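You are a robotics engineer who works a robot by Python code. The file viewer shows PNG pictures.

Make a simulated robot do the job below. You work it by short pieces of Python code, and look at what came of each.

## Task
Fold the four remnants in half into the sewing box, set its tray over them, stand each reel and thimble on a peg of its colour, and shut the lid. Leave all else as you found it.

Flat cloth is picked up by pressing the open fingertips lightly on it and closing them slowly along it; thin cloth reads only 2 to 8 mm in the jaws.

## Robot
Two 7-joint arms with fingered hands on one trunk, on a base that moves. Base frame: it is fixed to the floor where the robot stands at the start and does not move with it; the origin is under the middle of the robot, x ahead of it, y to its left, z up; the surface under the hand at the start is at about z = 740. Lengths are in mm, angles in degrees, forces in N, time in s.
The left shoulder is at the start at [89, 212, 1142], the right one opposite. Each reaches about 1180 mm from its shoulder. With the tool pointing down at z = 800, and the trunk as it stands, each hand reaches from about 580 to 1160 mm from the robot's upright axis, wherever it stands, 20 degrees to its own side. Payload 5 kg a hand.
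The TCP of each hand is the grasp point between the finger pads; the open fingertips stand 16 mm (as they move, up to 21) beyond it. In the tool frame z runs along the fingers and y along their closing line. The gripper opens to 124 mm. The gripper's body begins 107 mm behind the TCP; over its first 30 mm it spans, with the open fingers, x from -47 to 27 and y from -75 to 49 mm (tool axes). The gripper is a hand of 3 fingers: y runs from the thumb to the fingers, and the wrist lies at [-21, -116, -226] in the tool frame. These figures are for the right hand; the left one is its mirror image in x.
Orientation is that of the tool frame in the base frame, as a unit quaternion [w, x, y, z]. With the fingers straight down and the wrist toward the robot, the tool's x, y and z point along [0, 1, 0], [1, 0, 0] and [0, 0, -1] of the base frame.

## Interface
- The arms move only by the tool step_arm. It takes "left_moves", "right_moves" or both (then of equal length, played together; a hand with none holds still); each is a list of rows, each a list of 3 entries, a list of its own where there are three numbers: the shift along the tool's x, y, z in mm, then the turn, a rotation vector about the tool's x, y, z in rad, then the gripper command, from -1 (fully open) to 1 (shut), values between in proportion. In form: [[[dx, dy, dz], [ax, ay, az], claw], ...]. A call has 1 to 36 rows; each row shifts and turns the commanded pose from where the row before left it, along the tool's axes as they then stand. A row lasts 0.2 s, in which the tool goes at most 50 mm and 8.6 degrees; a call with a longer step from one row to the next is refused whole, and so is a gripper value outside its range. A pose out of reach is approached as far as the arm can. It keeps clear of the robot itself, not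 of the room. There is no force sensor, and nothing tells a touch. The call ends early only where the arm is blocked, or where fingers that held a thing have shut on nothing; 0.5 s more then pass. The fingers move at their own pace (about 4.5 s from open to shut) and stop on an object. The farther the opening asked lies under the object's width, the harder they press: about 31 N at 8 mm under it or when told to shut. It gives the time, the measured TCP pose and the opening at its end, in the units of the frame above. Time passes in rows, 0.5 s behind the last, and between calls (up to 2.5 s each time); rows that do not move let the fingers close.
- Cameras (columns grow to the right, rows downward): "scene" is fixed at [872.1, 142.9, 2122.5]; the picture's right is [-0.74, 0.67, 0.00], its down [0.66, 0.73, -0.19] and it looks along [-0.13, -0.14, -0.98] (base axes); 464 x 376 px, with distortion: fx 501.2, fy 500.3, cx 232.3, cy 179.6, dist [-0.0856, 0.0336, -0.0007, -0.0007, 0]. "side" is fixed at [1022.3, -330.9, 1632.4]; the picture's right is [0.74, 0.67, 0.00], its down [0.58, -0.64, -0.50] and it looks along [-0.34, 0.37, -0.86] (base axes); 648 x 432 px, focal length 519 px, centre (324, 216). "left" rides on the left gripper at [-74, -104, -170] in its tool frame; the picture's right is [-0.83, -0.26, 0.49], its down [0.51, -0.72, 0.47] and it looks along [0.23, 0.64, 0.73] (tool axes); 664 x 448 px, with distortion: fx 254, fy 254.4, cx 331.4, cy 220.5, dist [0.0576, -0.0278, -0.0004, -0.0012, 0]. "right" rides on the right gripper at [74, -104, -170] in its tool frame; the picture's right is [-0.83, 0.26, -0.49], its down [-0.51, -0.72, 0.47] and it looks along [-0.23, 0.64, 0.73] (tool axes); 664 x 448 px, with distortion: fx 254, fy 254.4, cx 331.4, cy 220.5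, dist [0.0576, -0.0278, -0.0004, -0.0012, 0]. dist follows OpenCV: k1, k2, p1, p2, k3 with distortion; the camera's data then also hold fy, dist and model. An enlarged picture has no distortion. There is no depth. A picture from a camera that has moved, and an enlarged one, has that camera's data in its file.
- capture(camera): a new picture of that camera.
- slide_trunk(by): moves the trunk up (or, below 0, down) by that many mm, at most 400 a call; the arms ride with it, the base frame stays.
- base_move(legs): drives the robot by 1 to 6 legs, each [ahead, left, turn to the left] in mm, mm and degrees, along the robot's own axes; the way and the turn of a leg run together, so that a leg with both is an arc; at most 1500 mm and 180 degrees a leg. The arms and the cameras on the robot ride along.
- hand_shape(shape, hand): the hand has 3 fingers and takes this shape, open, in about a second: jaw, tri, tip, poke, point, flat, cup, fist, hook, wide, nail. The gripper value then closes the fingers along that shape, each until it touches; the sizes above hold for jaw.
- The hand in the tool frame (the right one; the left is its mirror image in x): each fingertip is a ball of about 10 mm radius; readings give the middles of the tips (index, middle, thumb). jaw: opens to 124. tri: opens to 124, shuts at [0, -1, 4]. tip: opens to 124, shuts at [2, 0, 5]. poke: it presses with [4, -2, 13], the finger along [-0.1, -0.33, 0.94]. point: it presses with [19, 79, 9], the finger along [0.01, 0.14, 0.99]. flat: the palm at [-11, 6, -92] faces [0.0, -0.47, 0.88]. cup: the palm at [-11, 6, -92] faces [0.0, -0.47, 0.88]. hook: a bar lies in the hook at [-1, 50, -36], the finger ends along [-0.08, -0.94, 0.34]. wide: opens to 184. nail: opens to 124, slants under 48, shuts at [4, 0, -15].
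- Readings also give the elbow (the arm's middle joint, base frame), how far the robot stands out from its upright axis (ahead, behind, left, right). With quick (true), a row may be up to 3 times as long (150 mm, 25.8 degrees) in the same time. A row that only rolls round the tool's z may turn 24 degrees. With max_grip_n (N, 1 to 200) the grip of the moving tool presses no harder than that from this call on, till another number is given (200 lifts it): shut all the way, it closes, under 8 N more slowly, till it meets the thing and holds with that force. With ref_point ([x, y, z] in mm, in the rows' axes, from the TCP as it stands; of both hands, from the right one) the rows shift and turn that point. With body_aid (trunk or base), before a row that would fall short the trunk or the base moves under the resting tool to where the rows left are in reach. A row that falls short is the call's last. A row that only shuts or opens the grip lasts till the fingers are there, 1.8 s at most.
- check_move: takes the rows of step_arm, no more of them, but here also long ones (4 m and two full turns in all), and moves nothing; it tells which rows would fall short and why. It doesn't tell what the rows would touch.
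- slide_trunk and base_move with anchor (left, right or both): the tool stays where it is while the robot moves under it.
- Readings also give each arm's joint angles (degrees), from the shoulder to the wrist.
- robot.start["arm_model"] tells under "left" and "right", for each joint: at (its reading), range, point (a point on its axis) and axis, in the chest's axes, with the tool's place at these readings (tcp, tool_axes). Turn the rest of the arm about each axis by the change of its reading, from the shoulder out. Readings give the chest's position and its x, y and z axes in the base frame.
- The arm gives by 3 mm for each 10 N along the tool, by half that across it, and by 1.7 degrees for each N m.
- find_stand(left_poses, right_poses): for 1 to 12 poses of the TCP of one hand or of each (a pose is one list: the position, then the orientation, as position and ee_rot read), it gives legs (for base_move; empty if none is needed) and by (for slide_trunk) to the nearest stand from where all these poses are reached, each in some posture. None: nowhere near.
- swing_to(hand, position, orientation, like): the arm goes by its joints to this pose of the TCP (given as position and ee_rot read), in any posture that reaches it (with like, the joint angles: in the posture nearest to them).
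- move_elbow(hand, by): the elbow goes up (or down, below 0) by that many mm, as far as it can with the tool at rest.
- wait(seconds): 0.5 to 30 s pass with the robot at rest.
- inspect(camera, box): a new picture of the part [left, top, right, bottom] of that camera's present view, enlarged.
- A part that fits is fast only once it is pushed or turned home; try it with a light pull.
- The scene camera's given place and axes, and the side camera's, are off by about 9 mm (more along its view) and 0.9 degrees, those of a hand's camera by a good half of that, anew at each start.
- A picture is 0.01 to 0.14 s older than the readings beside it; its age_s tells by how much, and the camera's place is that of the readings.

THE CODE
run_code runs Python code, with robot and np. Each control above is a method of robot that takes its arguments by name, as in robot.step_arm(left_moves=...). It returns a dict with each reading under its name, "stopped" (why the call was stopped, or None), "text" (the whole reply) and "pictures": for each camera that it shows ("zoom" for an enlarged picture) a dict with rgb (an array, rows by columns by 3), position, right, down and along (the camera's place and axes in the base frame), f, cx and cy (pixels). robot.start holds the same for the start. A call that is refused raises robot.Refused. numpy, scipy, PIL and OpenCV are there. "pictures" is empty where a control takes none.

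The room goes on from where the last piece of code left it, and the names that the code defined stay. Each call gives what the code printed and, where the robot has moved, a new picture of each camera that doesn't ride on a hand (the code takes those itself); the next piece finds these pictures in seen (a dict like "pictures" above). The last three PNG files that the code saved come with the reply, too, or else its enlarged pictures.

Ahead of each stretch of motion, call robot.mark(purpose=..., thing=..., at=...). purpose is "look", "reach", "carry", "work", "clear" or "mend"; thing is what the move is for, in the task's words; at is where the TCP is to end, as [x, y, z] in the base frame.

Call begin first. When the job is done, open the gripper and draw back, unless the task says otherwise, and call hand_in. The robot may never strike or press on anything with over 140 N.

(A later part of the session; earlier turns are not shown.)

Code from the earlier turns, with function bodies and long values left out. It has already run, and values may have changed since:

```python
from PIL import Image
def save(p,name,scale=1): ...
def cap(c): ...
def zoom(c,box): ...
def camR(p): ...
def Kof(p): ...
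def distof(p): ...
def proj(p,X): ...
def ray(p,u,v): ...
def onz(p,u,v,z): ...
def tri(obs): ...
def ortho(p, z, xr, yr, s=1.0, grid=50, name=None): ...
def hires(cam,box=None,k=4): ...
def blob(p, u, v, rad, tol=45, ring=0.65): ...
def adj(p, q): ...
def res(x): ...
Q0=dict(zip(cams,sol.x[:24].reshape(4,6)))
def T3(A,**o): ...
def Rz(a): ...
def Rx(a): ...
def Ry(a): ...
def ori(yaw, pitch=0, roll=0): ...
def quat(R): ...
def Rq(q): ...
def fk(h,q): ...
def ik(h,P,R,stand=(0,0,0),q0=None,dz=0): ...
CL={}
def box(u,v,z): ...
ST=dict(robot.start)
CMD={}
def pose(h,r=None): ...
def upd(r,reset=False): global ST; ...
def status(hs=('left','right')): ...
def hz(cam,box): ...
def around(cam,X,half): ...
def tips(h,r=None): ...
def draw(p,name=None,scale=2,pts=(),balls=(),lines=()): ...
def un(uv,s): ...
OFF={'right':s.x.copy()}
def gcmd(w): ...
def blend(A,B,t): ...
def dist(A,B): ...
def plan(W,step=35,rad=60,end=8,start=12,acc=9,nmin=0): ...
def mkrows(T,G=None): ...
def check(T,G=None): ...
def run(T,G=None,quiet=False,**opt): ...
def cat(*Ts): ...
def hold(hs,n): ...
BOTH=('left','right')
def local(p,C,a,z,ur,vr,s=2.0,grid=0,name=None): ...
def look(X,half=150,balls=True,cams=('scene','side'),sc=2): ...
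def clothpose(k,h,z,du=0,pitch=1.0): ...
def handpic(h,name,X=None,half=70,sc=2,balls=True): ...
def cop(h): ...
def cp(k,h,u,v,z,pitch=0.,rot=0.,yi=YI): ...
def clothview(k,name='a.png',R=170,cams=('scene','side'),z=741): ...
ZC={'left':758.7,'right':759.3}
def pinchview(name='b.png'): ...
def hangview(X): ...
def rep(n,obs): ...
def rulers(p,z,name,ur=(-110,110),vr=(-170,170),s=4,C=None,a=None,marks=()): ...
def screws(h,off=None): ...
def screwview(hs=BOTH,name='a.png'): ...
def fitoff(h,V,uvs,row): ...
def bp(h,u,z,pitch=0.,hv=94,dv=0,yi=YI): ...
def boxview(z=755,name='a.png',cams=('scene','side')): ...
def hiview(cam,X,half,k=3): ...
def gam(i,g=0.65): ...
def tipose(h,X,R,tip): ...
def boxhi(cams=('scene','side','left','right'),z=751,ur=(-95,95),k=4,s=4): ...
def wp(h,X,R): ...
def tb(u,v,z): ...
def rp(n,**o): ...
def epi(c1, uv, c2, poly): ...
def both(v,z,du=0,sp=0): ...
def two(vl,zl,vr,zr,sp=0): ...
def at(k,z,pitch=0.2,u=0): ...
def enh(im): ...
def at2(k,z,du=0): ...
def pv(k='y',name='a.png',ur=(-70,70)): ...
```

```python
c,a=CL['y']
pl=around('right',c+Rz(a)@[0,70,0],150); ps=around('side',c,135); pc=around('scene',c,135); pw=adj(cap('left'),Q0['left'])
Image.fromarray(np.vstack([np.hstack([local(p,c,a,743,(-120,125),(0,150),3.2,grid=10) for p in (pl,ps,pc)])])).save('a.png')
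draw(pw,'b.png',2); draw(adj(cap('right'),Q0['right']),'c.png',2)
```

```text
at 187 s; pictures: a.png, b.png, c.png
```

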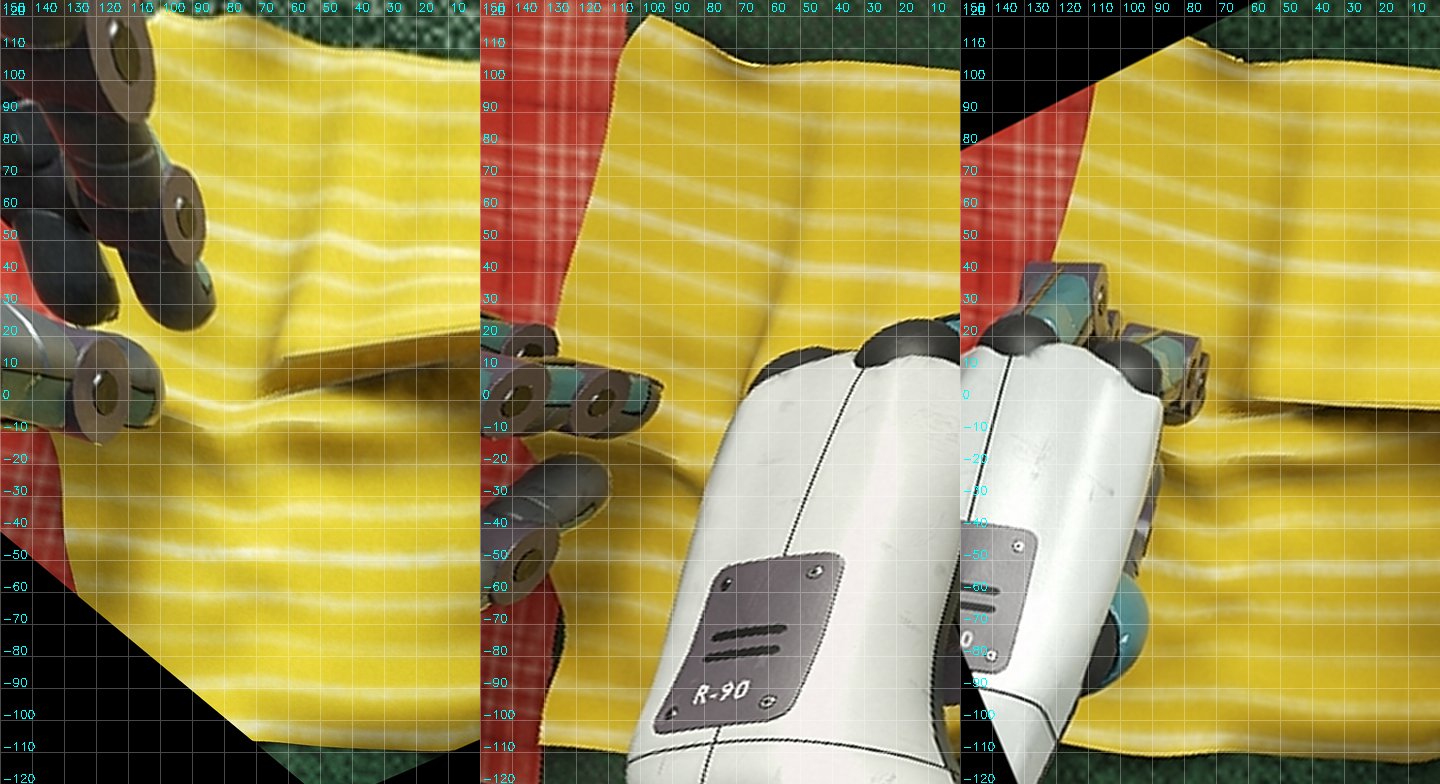

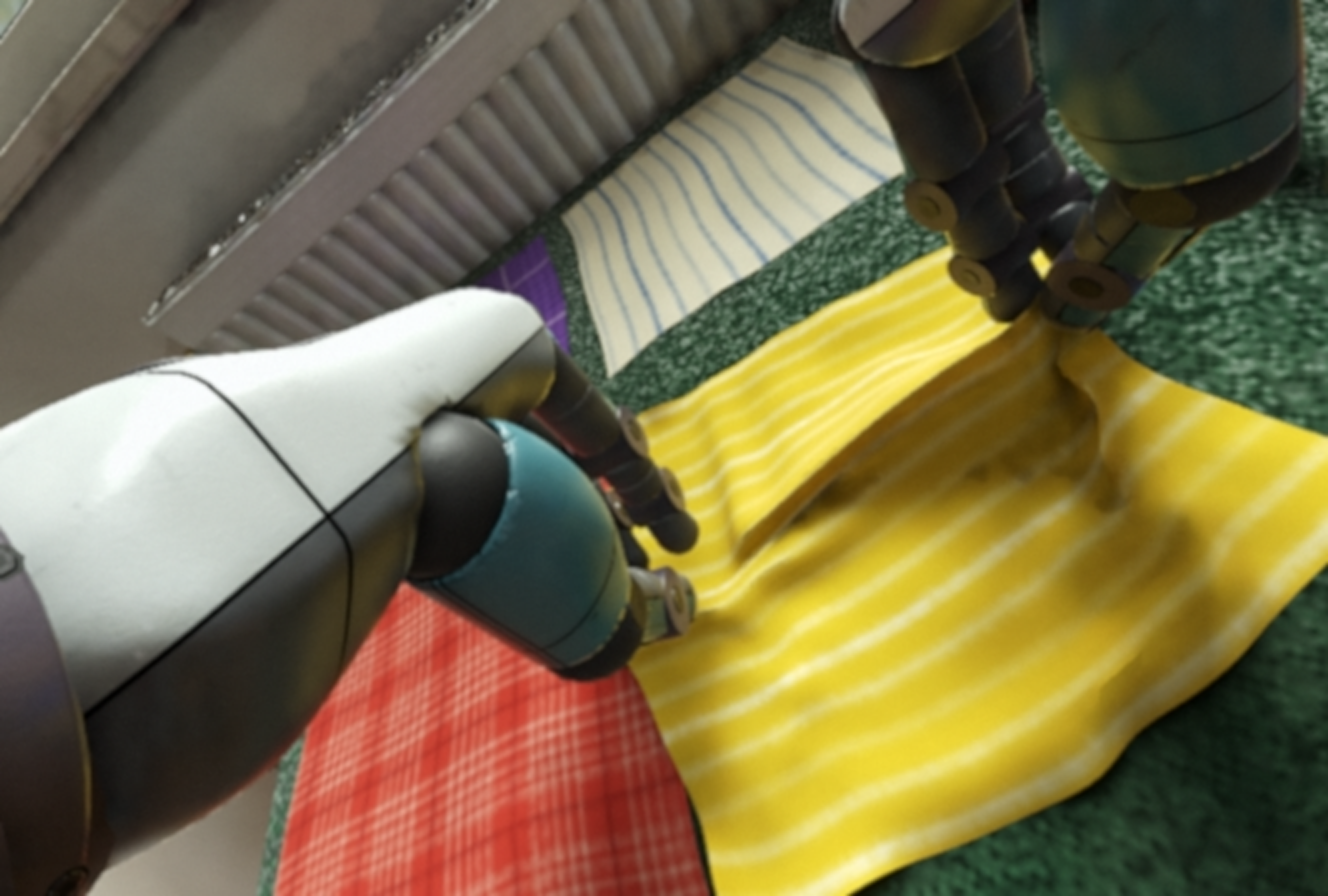

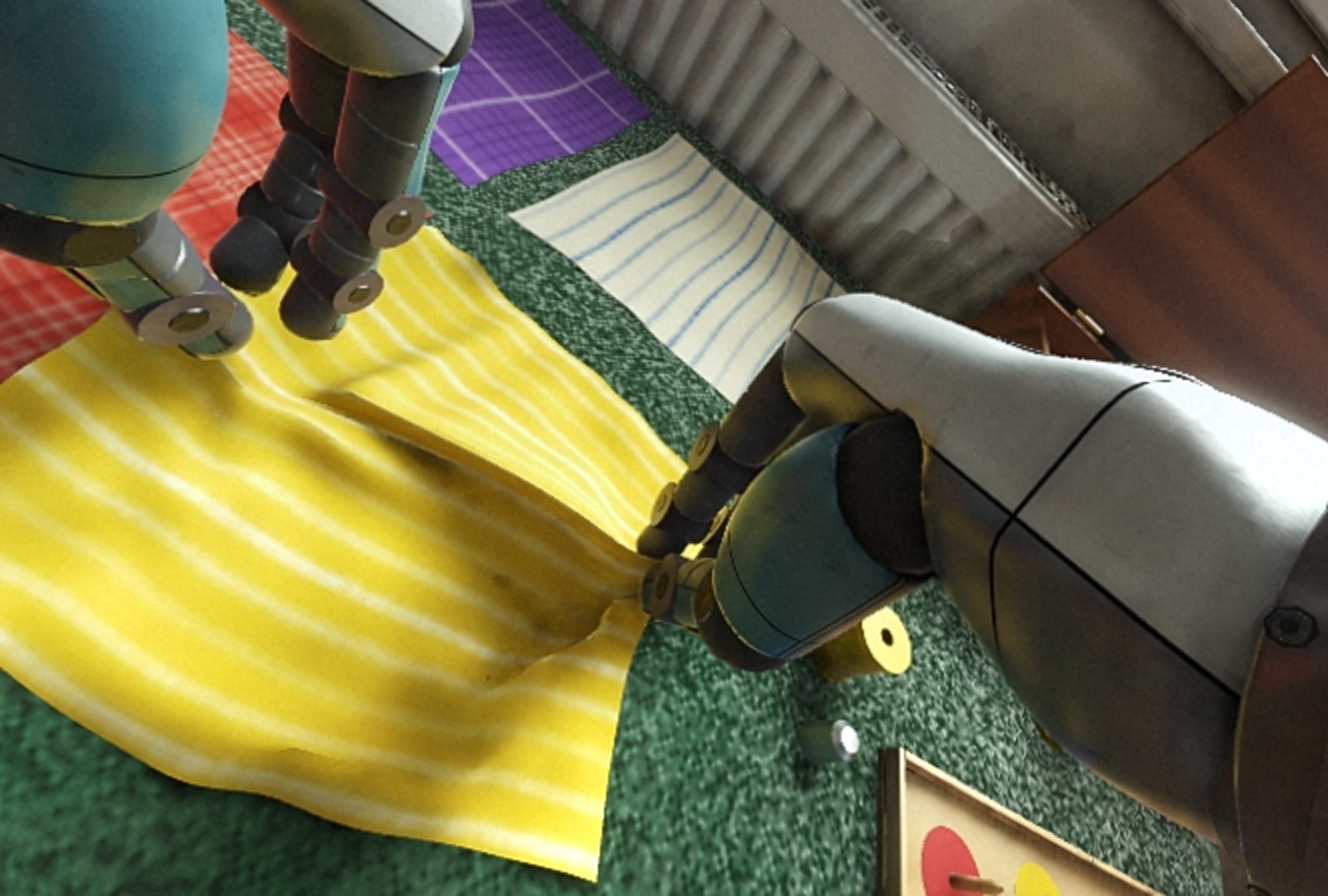

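```python
robot.mark(purpose='mend',thing='yellow remnant: pinch again with the left hand',at=cp('y','left',-6,88,756)[0].tolist())
h='left'
T=plan({h:[cp('y',h,-6,88,ZC[h]+12,0.5),cp('y',h,-6,88,ZC[h]-3.6,0.5)]},step=3,rad=6,start=2,end=2,acc=2,nmin=12)
run(T,gcmd(58)); cop(h)
print(np.round((tips(h)+OFF[h]-c)@Rz(a),1).tolist())
```

```text
t 189.6 stopped None base [-53.1, -36.5, 11.4] chest [16.3, -19.0, 1153.4]
  left [456.5 315.2 757.2] meas-cmd [ 0.71 -0.05  2.1 ] rot [-0.21 -0.18 -0.17] gap 54.6 tips [[-8.9, 38.1, 5.2], [15.2, 37.9, 5.5], [0.0, -39.0, 3.5]] q [91.0, 70.0, -80.0, 138.0, 30.0, -74.0, 80.0]
left F~ 7.0 turn in tool axes [-0.12 -0.25  0.17] centre of pressure y~ 10
[[31.6, 74.7, 9.4], [34.0, 98.7, 8.9], [-44.1, 91.9, 10.2]]
at 190 s; pictures: scene, side
```

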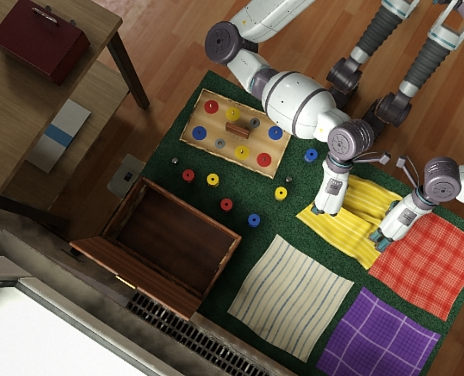

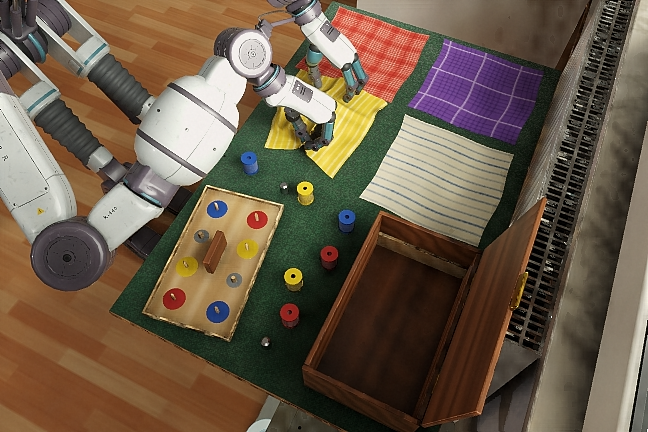

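```python
def sweep(hs,d,n,dz=-1.0,tail=1):
    T={}
    for h in hs:
        P,R=CMD[h]; y=R[:,1].copy(); y[2]=0; y/=np.linalg.norm(y)
        T[h]=[(P-y*d*(i+1)/n+[0,0,dz*(i+1)/n],R) for i in range(n)]; T[h]+=[T[h][-1]]*tail
    return T
robot.mark(purpose='work',thing='yellow remnant: pinch the middle line',at=cp('y','left',-33,90,755)[0].tolist())
run(sweep(['left'],27,10),1); cop('left')
print(np.round((tips('left')+OFF['left']-c)@Rz(a),1).tolist())
clothview('y'); pinchview(); draw(around('side',CL['y'][0],130),'c.png',2)
```

```text
t 192.3 stopped None base [-53.2, -36.5, 11.4] chest [15.5, -19.3, 1153.6]
  left [430.3 307.4 756.9] meas-cmd [ 0.5  -0.54  2.8 ] rot [-0.39 -0.04 -0.18] gap 29.1 tips [[-8.0, 21.5, 5.3], [15.9, 36.0, 4.1], [-0.6, -15.8, 3.1]] q [90.0, 71.0, -82.0, 141.0, 28.0, -75.0, 82.0]
left F~ 9.3 turn in tool axes [ 0.06 -0.39  0.17] centre of pressure y~ -4
[[-12.0, 79.8, 8.7], [4.9, 102.0, 9.9], [-48.3, 91.2, 10.6]]
at 192 s; pictures: scene, side, a.png, b.png, c.png
```

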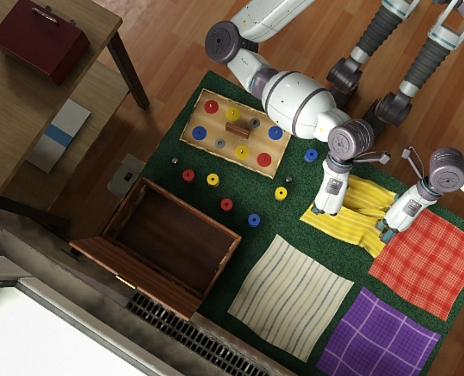

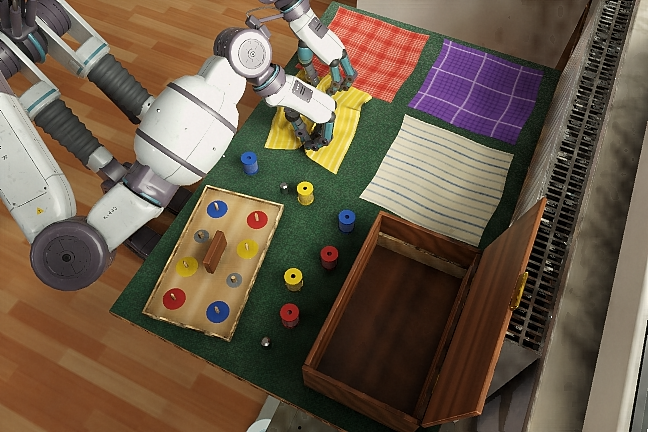

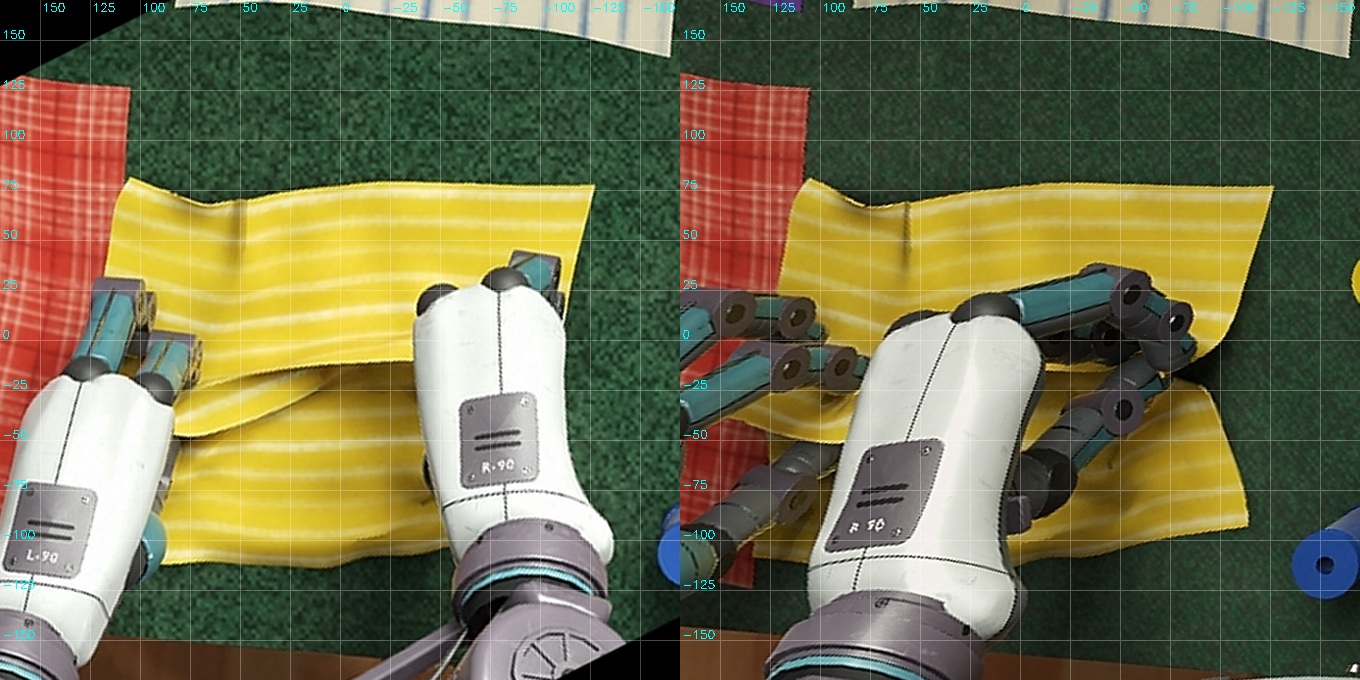

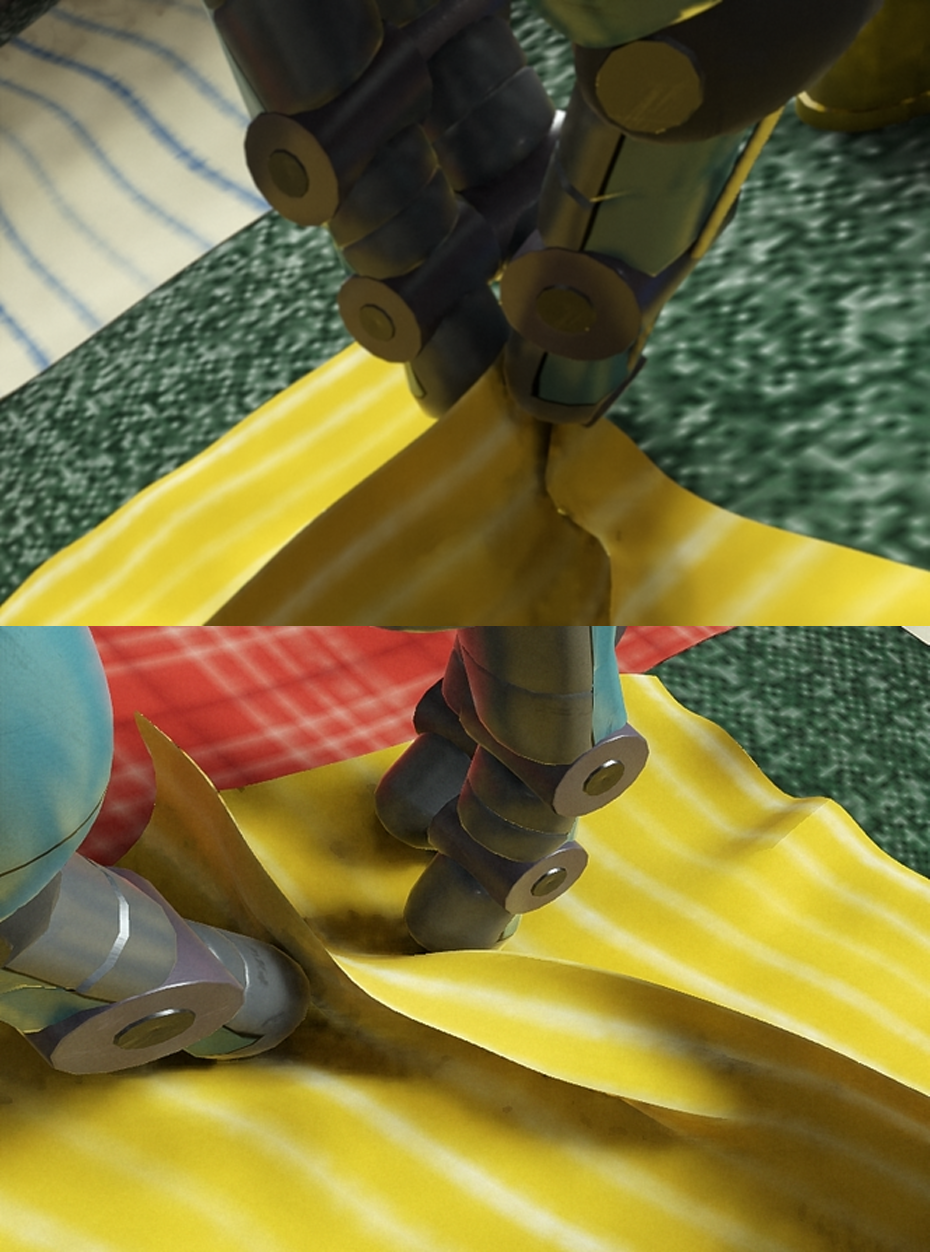

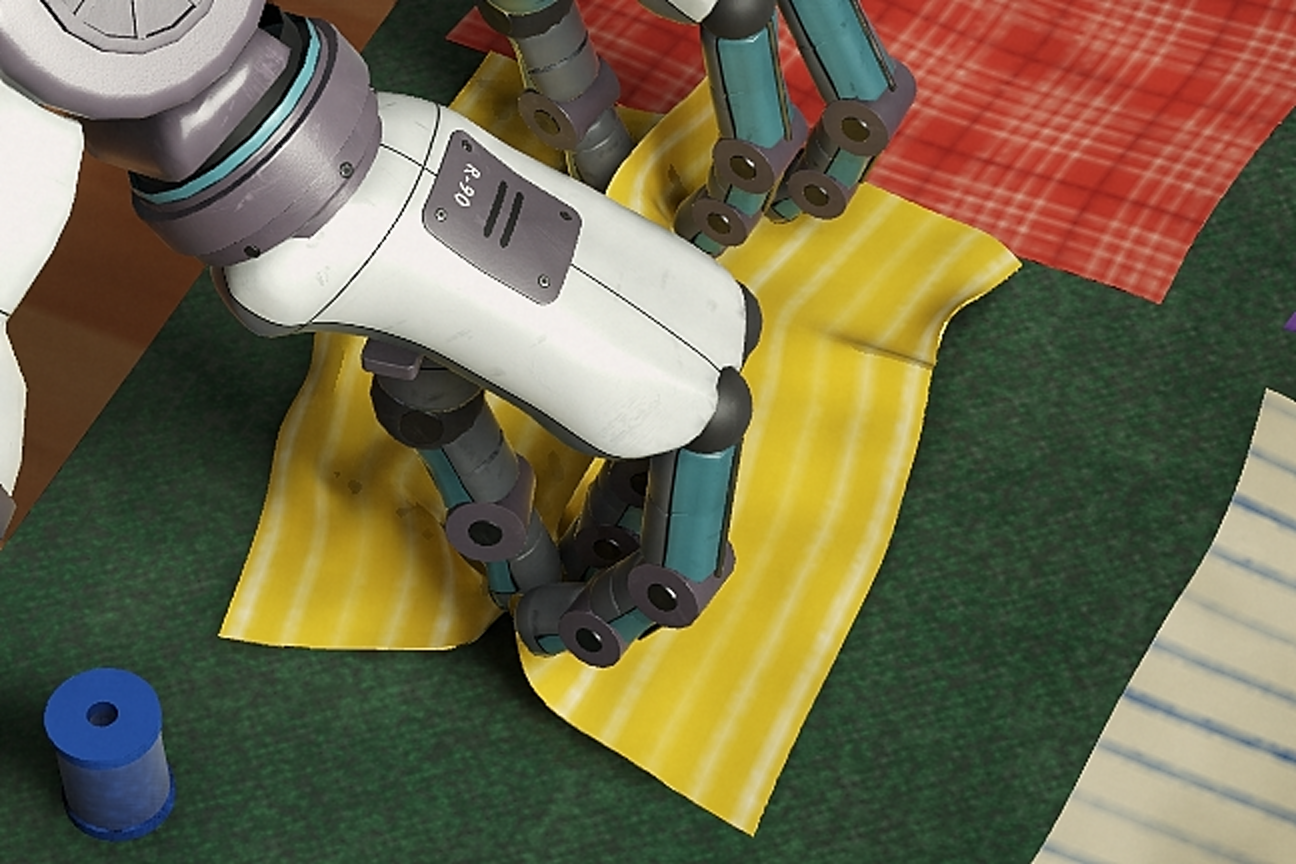

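```python
P,R=CMD['left']
run({'left':[(P+[0,0,2],R),(P+[0,0,4],R),(P+[0,0,4],R)]},1); cop('left')
print(np.round((tips('left')+OFF['left']-c)@Rz(a),1).tolist()); pinchview()
```

```text
t 193.5 stopped None base [-53.1, -36.5, 11.4] chest [16.7, -19.1, 1153.7]
  left [429.9 308.  757.1] meas-cmd [ 0.1   0.06 -1.  ] rot [-0.23 -0.02 -0.17] gap 28.3 tips [[-7.7, 16.6, 2.7], [15.0, 34.2, 4.0], [-0.8, -6.0, -0.4]] q [90.0, 71.0, -82.0, 141.0, 28.0, -76.0, 82.0]
left F~ -3.3 turn in tool axes [ 0.04 -0.23  0.17] centre of pressure y~ -24
[[-17.0, 81.4, 11.5], [2.9, 102.1, 10.2], [-38.8, 90.7, 14.4]]
at 194 s; pictures: scene, side, b.png
```

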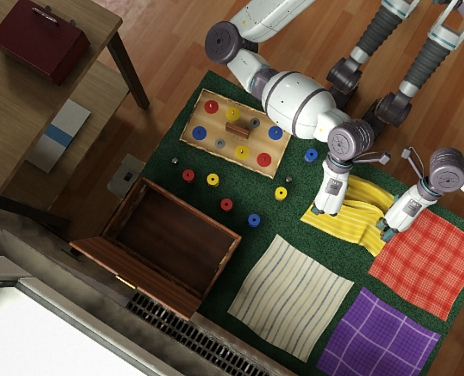

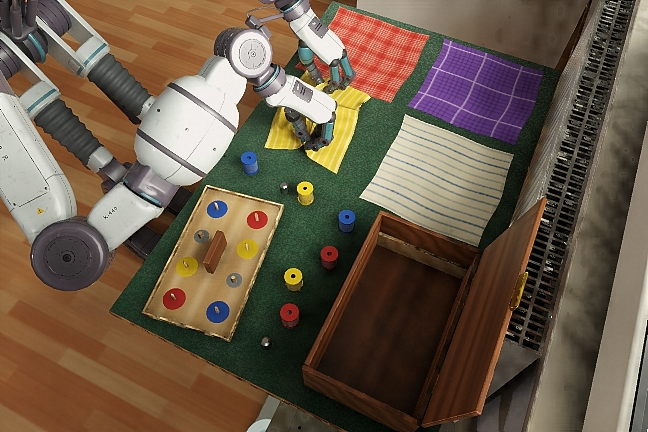

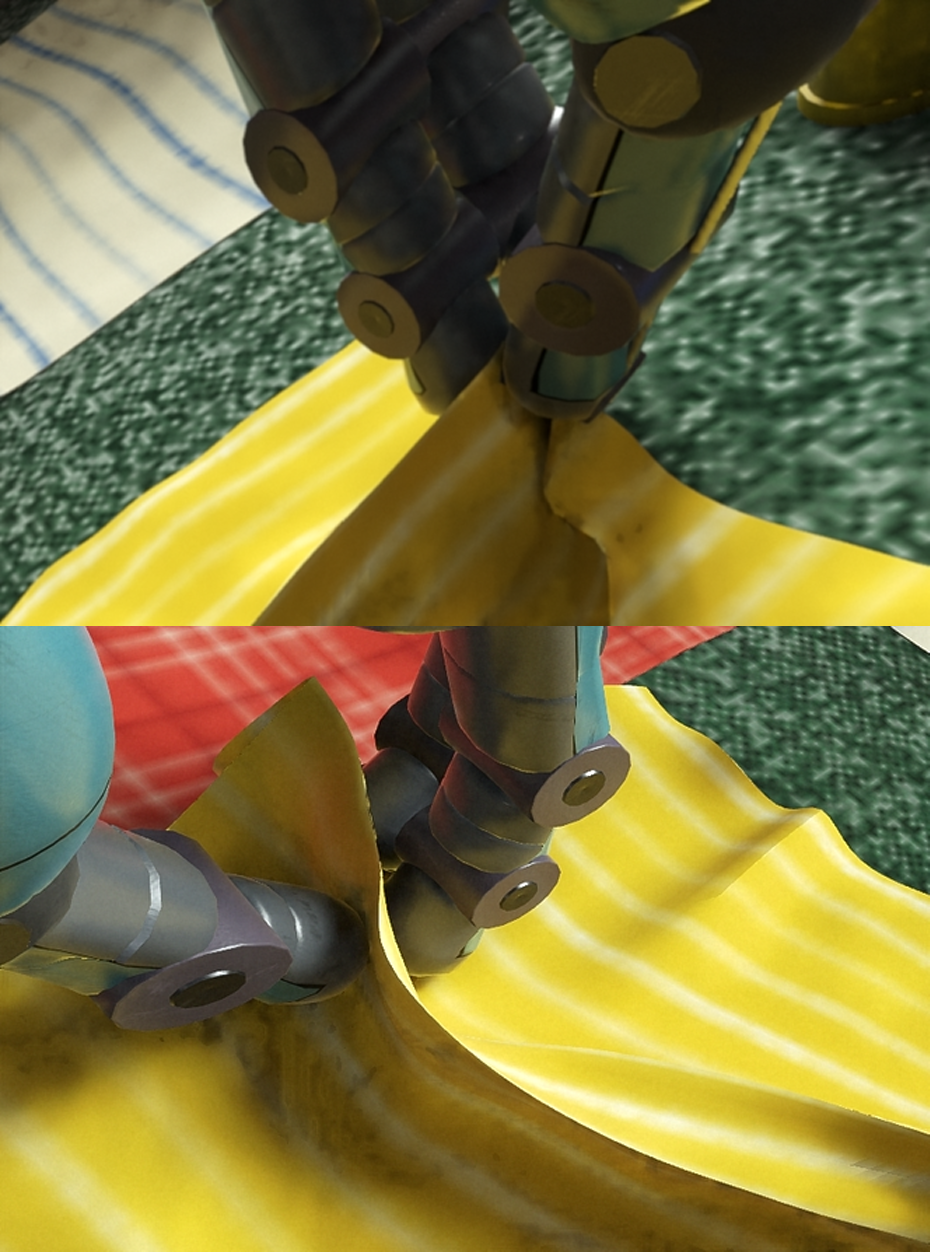

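```python
robot.mark(purpose='carry',thing='yellow remnant',at=cp('y','left',-26,88,785)[0].tolist())
run(plan({'left':[cp('y','left',-30,90,ZC['left']+10,0.5),cp('y','left',-24,87,ZC['left']+27,0.5)]},step=5,start=1,acc=0.6,end=4,rad=8),1); cop('left')
for h in BOTH: print(np.round((tips(h)+OFF[h]-c)@Rz(a),1).tolist())
clothview('y'); pinchview(); draw(around('side',CL['y'][0],130),'c.png',2)
```

```text
t 196.6 stopped None base [-53.1, -36.5, 11.4] chest [16.7, -19.1, 1153.8]
  left [439.7 307.4 785.1] meas-cmd [ 0.26 -0.26 -0.6 ] rot [-0.23 -0.02 -0.17] gap 8.1 tips [[-7.6, 18.2, 5.2], [15.6, 16.4, 1.6], [1.3, 2.8, 0.2]] q [92.0, 71.0, -79.0, 142.0, 32.0, -77.0, 80.0]
left F~ -2.0 turn in tool axes [ 0.04 -0.23  0.17] centre of pressure y~ -24
[[-6.5, 77.1, 37.0], [-5.9, 100.4, 40.5], [-20.9, 87.7, 41.8]]
[[10.2, -77.1, 36.3], [8.3, -101.7, 39.6], [-5.3, -86.3, 38.3]]
at 197 s; pictures: scene, side, a.png, b.png, c.png
```

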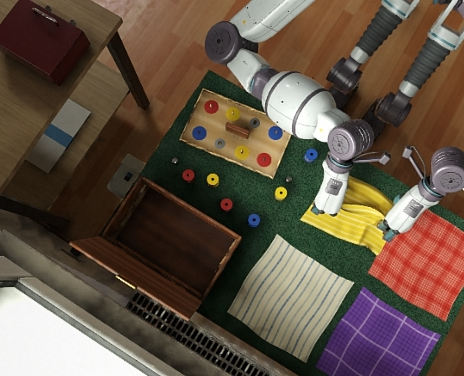

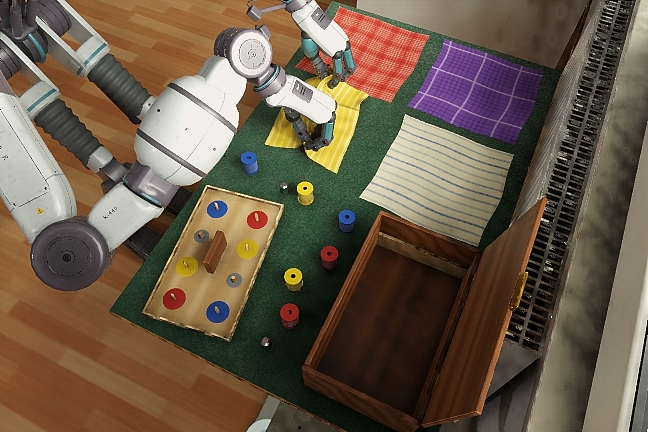

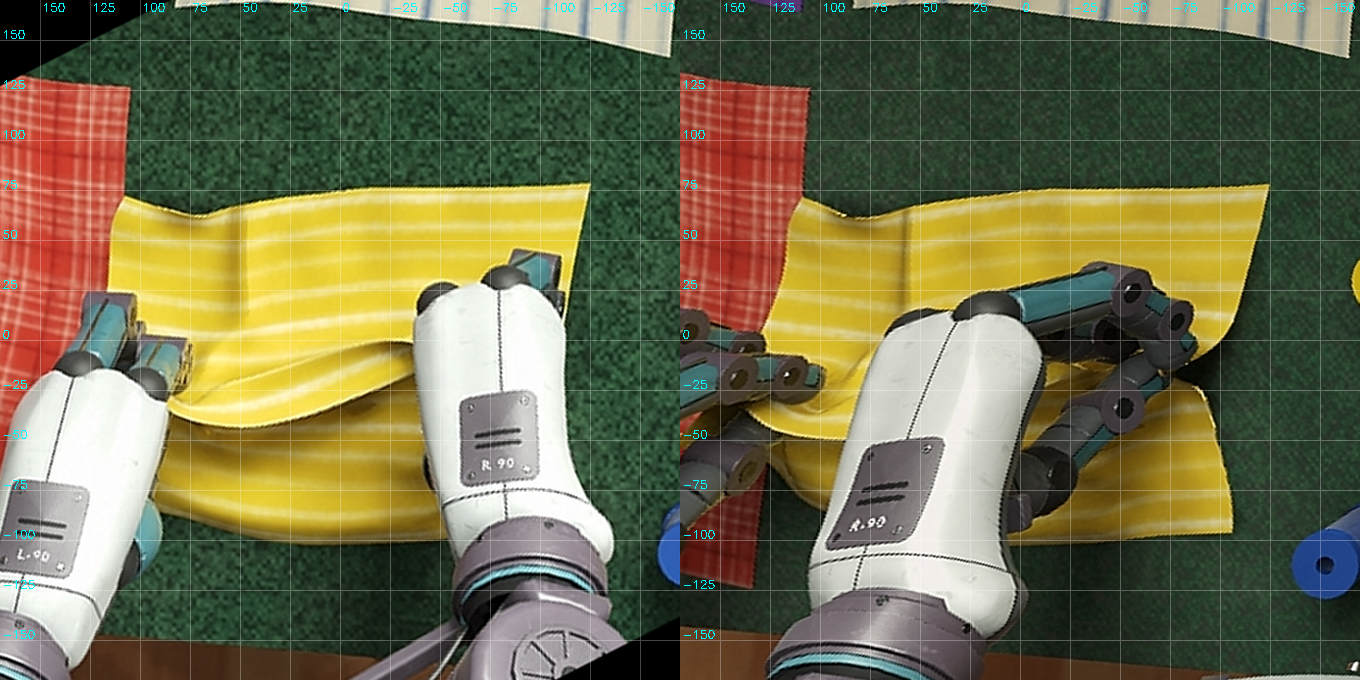

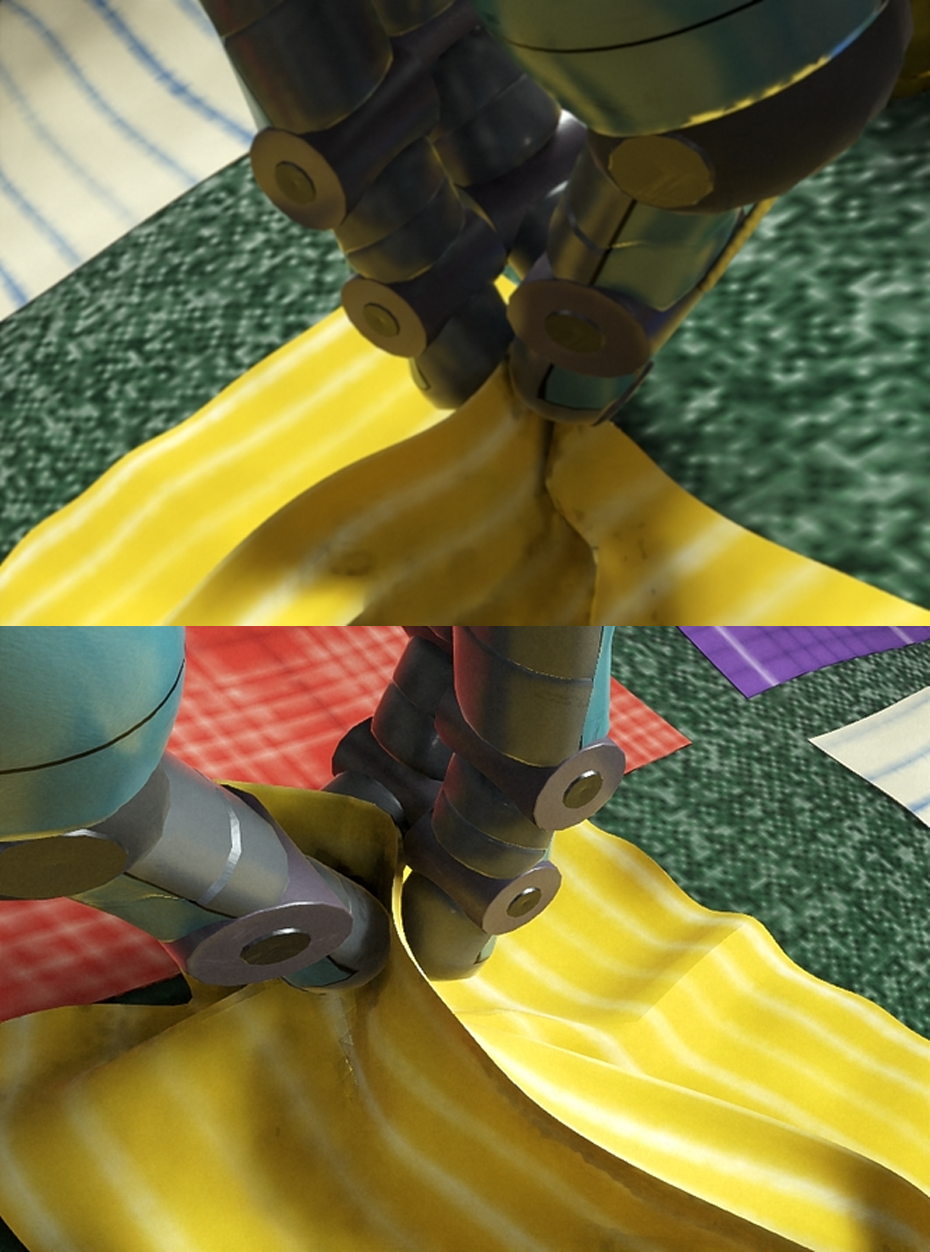

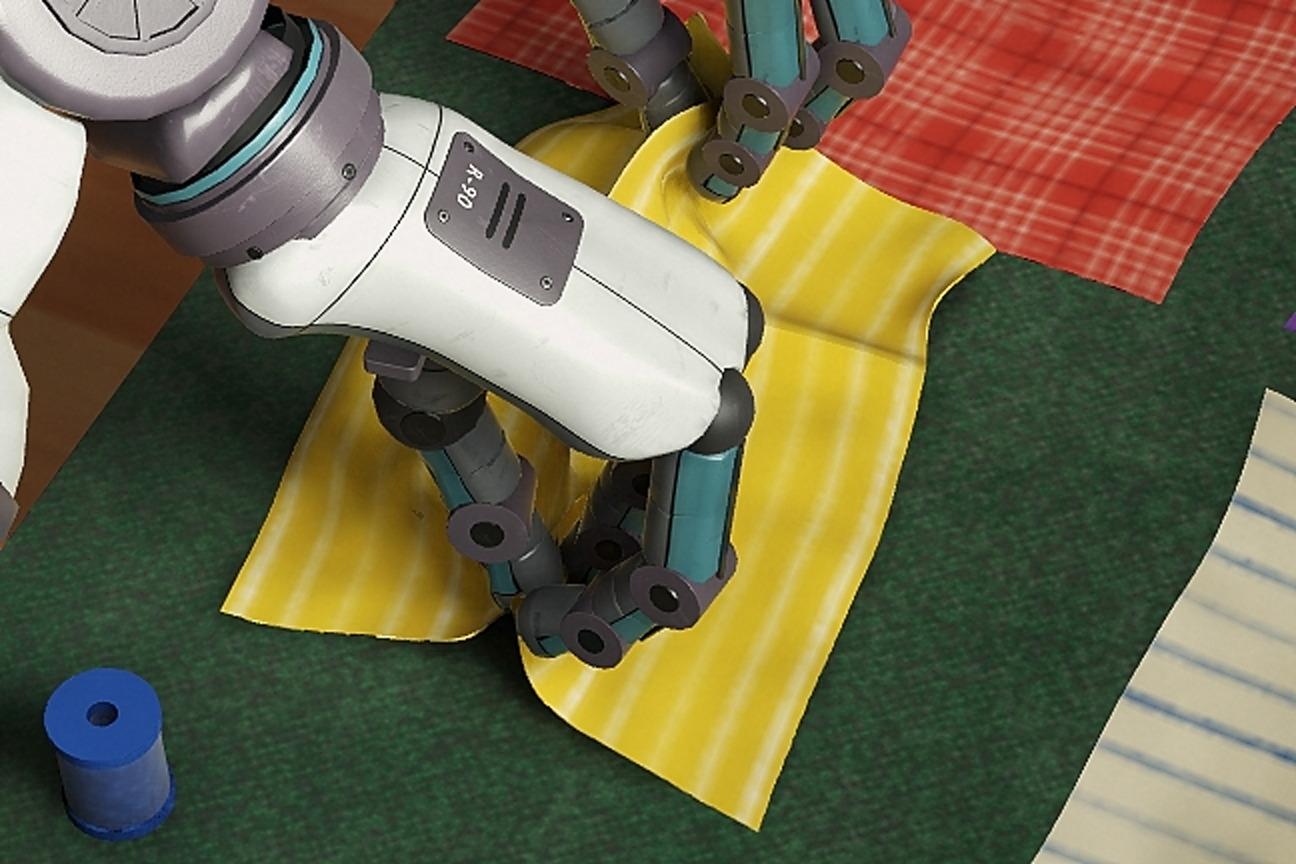

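```python
W={'left':[cp('y','left',-20,90,ZC['left']+148,0.5)],'right':[cp('y','right',-2,-87,ZC['right']+148,0.4)]}
robot.mark(purpose='carry',thing='yellow remnant',at=W['left'][0][0].tolist())
run(plan(W,step=16,start=4,acc=2.5,end=5))
hangview(c+[0,0,110])
```

```text
t 198.8 stopped None base [-53.1, -36.5, 11.4] chest [16.6, -18.8, 1152.4]
  left [443.7 311.7 862.9] meas-cmd [  1.65  -0.23 -43.8 ] rot [-0.23 -0.02 -0.17] gap 8.1 tips [[-7.6, 18.2, 5.2], [15.6, 16.4, 1.6], [1.3, 2.8, 0.2]] q [101.0, 72.0, -75.0, 144.0, 44.0, -82.0, 77.0]
  right [527.2 163.7 874.7] meas-cmd [  3.59   2.27 -32.6 ] rot [0.01 0.24 0.04] gap 0.0 tips [[7.9, 0.3, 4.8], [-16.4, -4.2, 1.5], [0.4, -16.1, 2.8]] q [87.0, 22.0, -59.0, 127.0, 32.0, -105.0, 59.0]
at 200 s; pictures: scene, side, a.png, b.png, c.png
```

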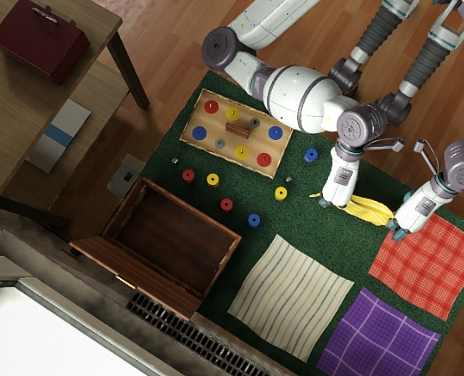

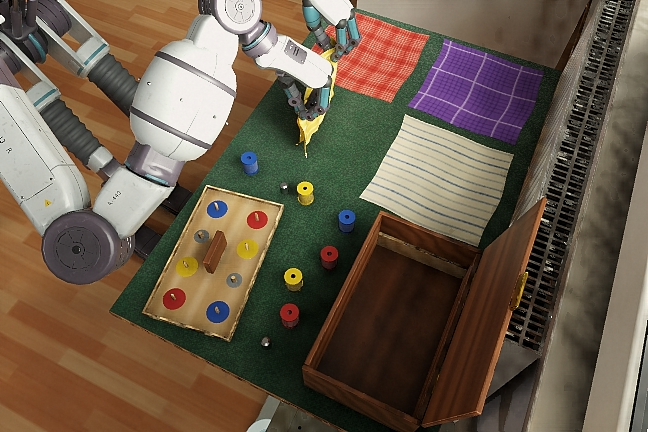

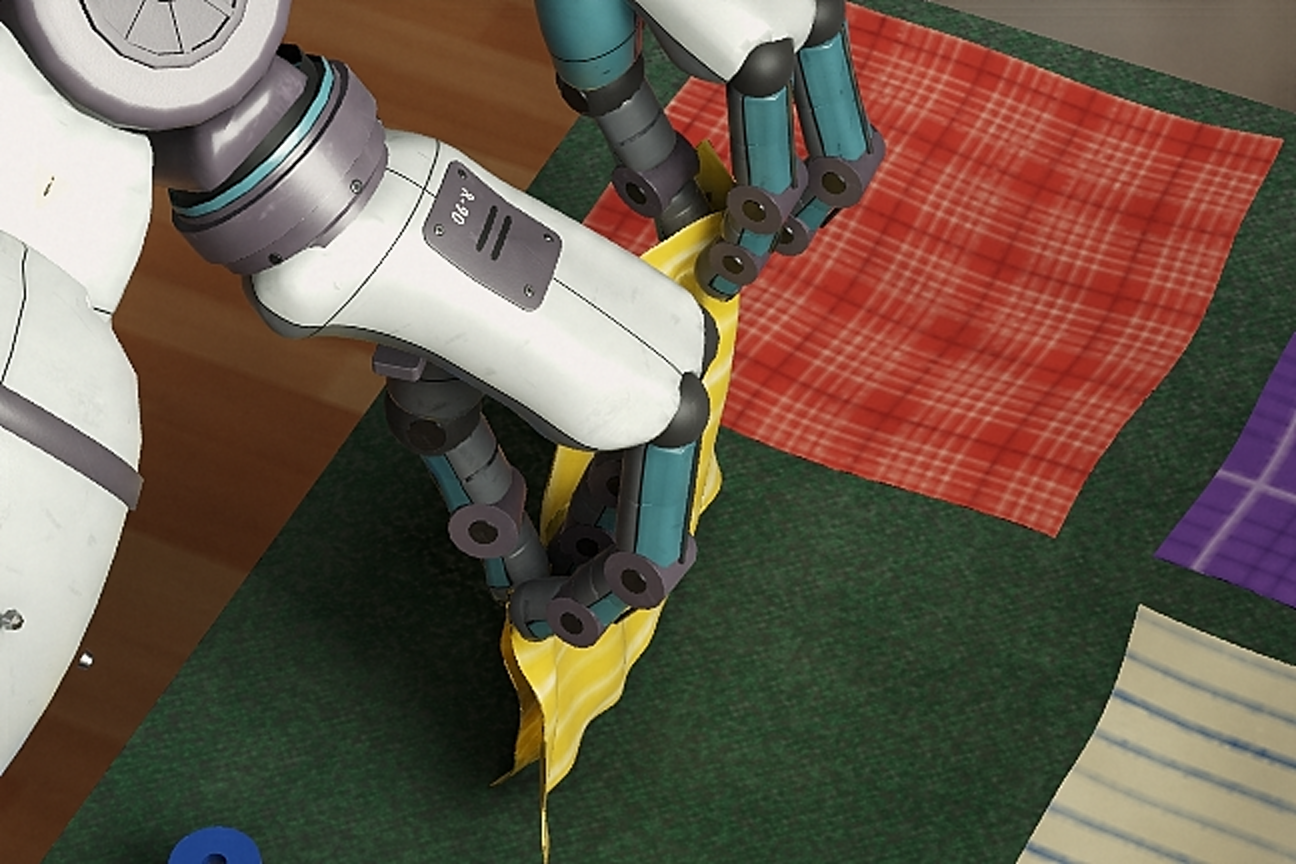

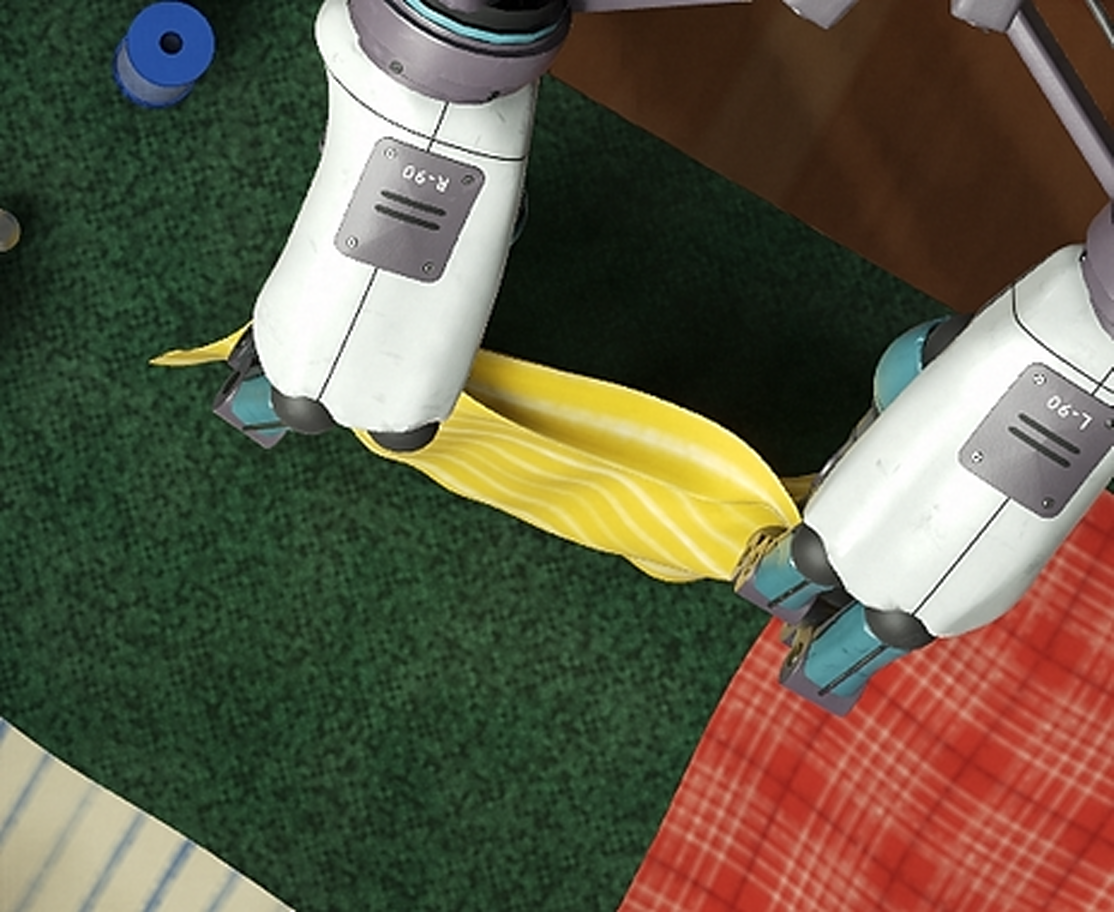

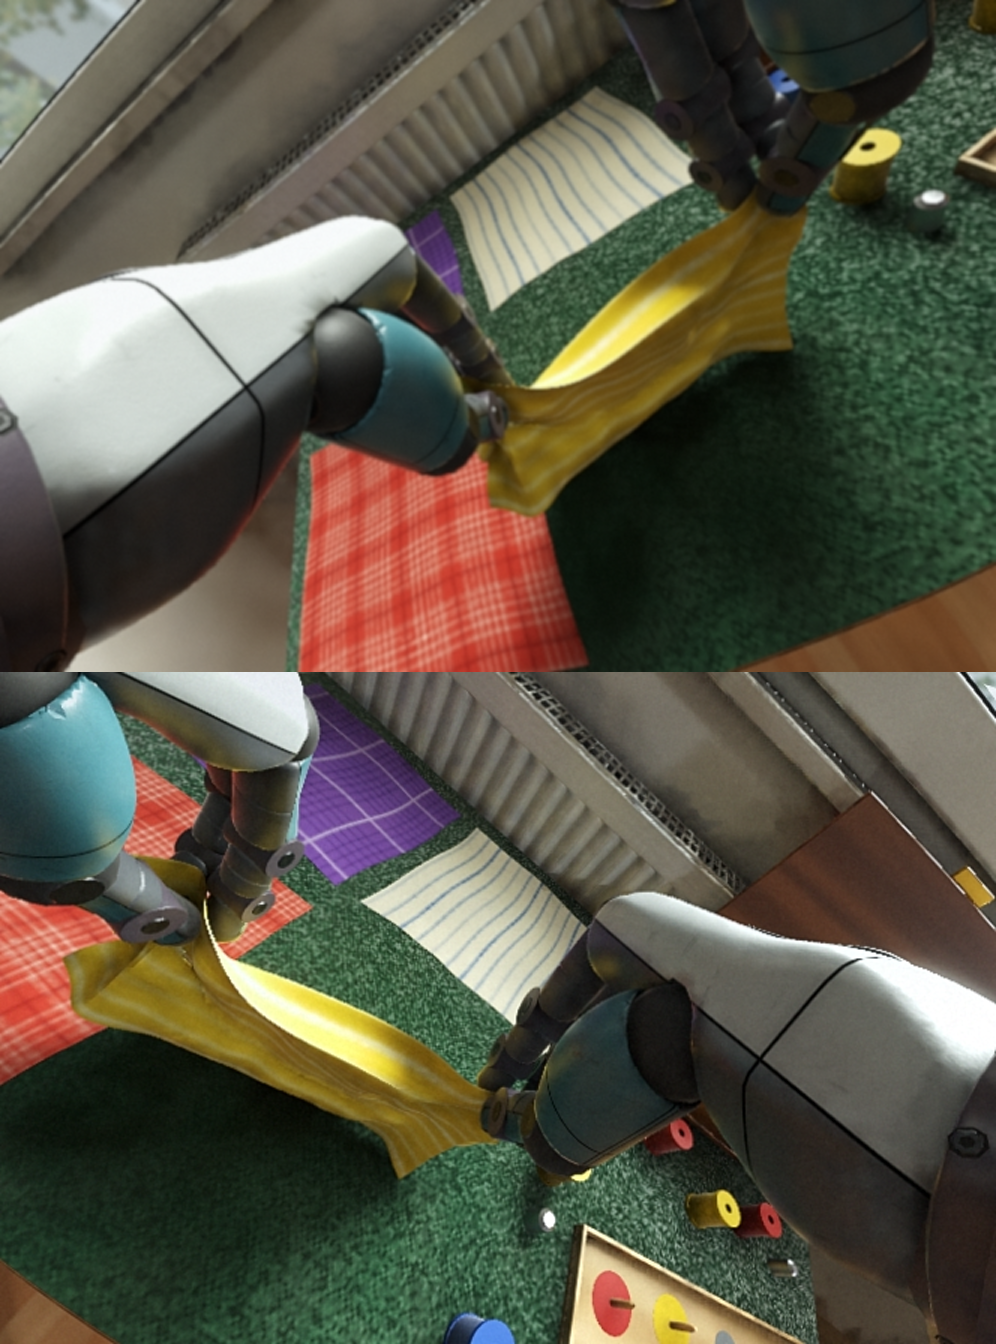

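```python
print(ST['text'][-700:])
r=robot.check_move(left_moves=[[[0,0,0],[0,0,0],1]],right_moves=[[[0,0,0],[0,0,0],1]]); print(r['text'])
print(tips('left'),tips('right'))
```

```text
m and 0.0 degrees)
right_position: [527.2, 163.7, 874.7]
right_ee_rot: [0.0, 0.517, 0.856, 0.002]
right_finger_gap: 0.0
right_shape: jaw
right_fingertips: [[7.9, 0.3, 4.8], [-16.4, -4.2, 1.5], [0.4, -16.1, 2.8]]
right_joint angles: [87.0, 22.0, -59.0, 126.7, 32.4, -104.7, 58.6]
right_elbow: [475.0, -295.9, 885.8]
left joints allow a turn about the tool's z of: [250.0, 0.0]
right joints allow a turn about the tool's z of: [90.0, -240.0]
trunk travel left (down, up): [-334.0, 230.0]
robot x, y, heading: [-53.1, -36.5, 11.4]
stands out: [670.0, 290.0, 740.0, 450.0]
chest position: [16.6, -18.8, 1152.4]
chest axes: [[0.8183, 0.1658, -0.5503], [-0.1986, 0.9801, -0.0002], [0.5393, 0.1094, 0.8349]]
every row is in reach
left fingertips at the last pose, as now bent (base frame): [[463.0, 309.0, 859.0], [456.0, 331.0, 863.0], [445.0, 313.0, 864.0]]
right fingertips at the last pose, as now bent (base frame): [[523.0, 170.0, 871.0], [531.0, 147.0, 873.0], [513.0, 156.0, 871.0]]
[[463.32 309.24 857.88]
 [455.34 331.12 861.37]
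 [446.05 313.7  862.72]] [[523.8  170.85 869.92]
 [531.12 147.24 873.15]
 [512.77 156.57 871.85]]
at 203 s; pictures: scene, side
```

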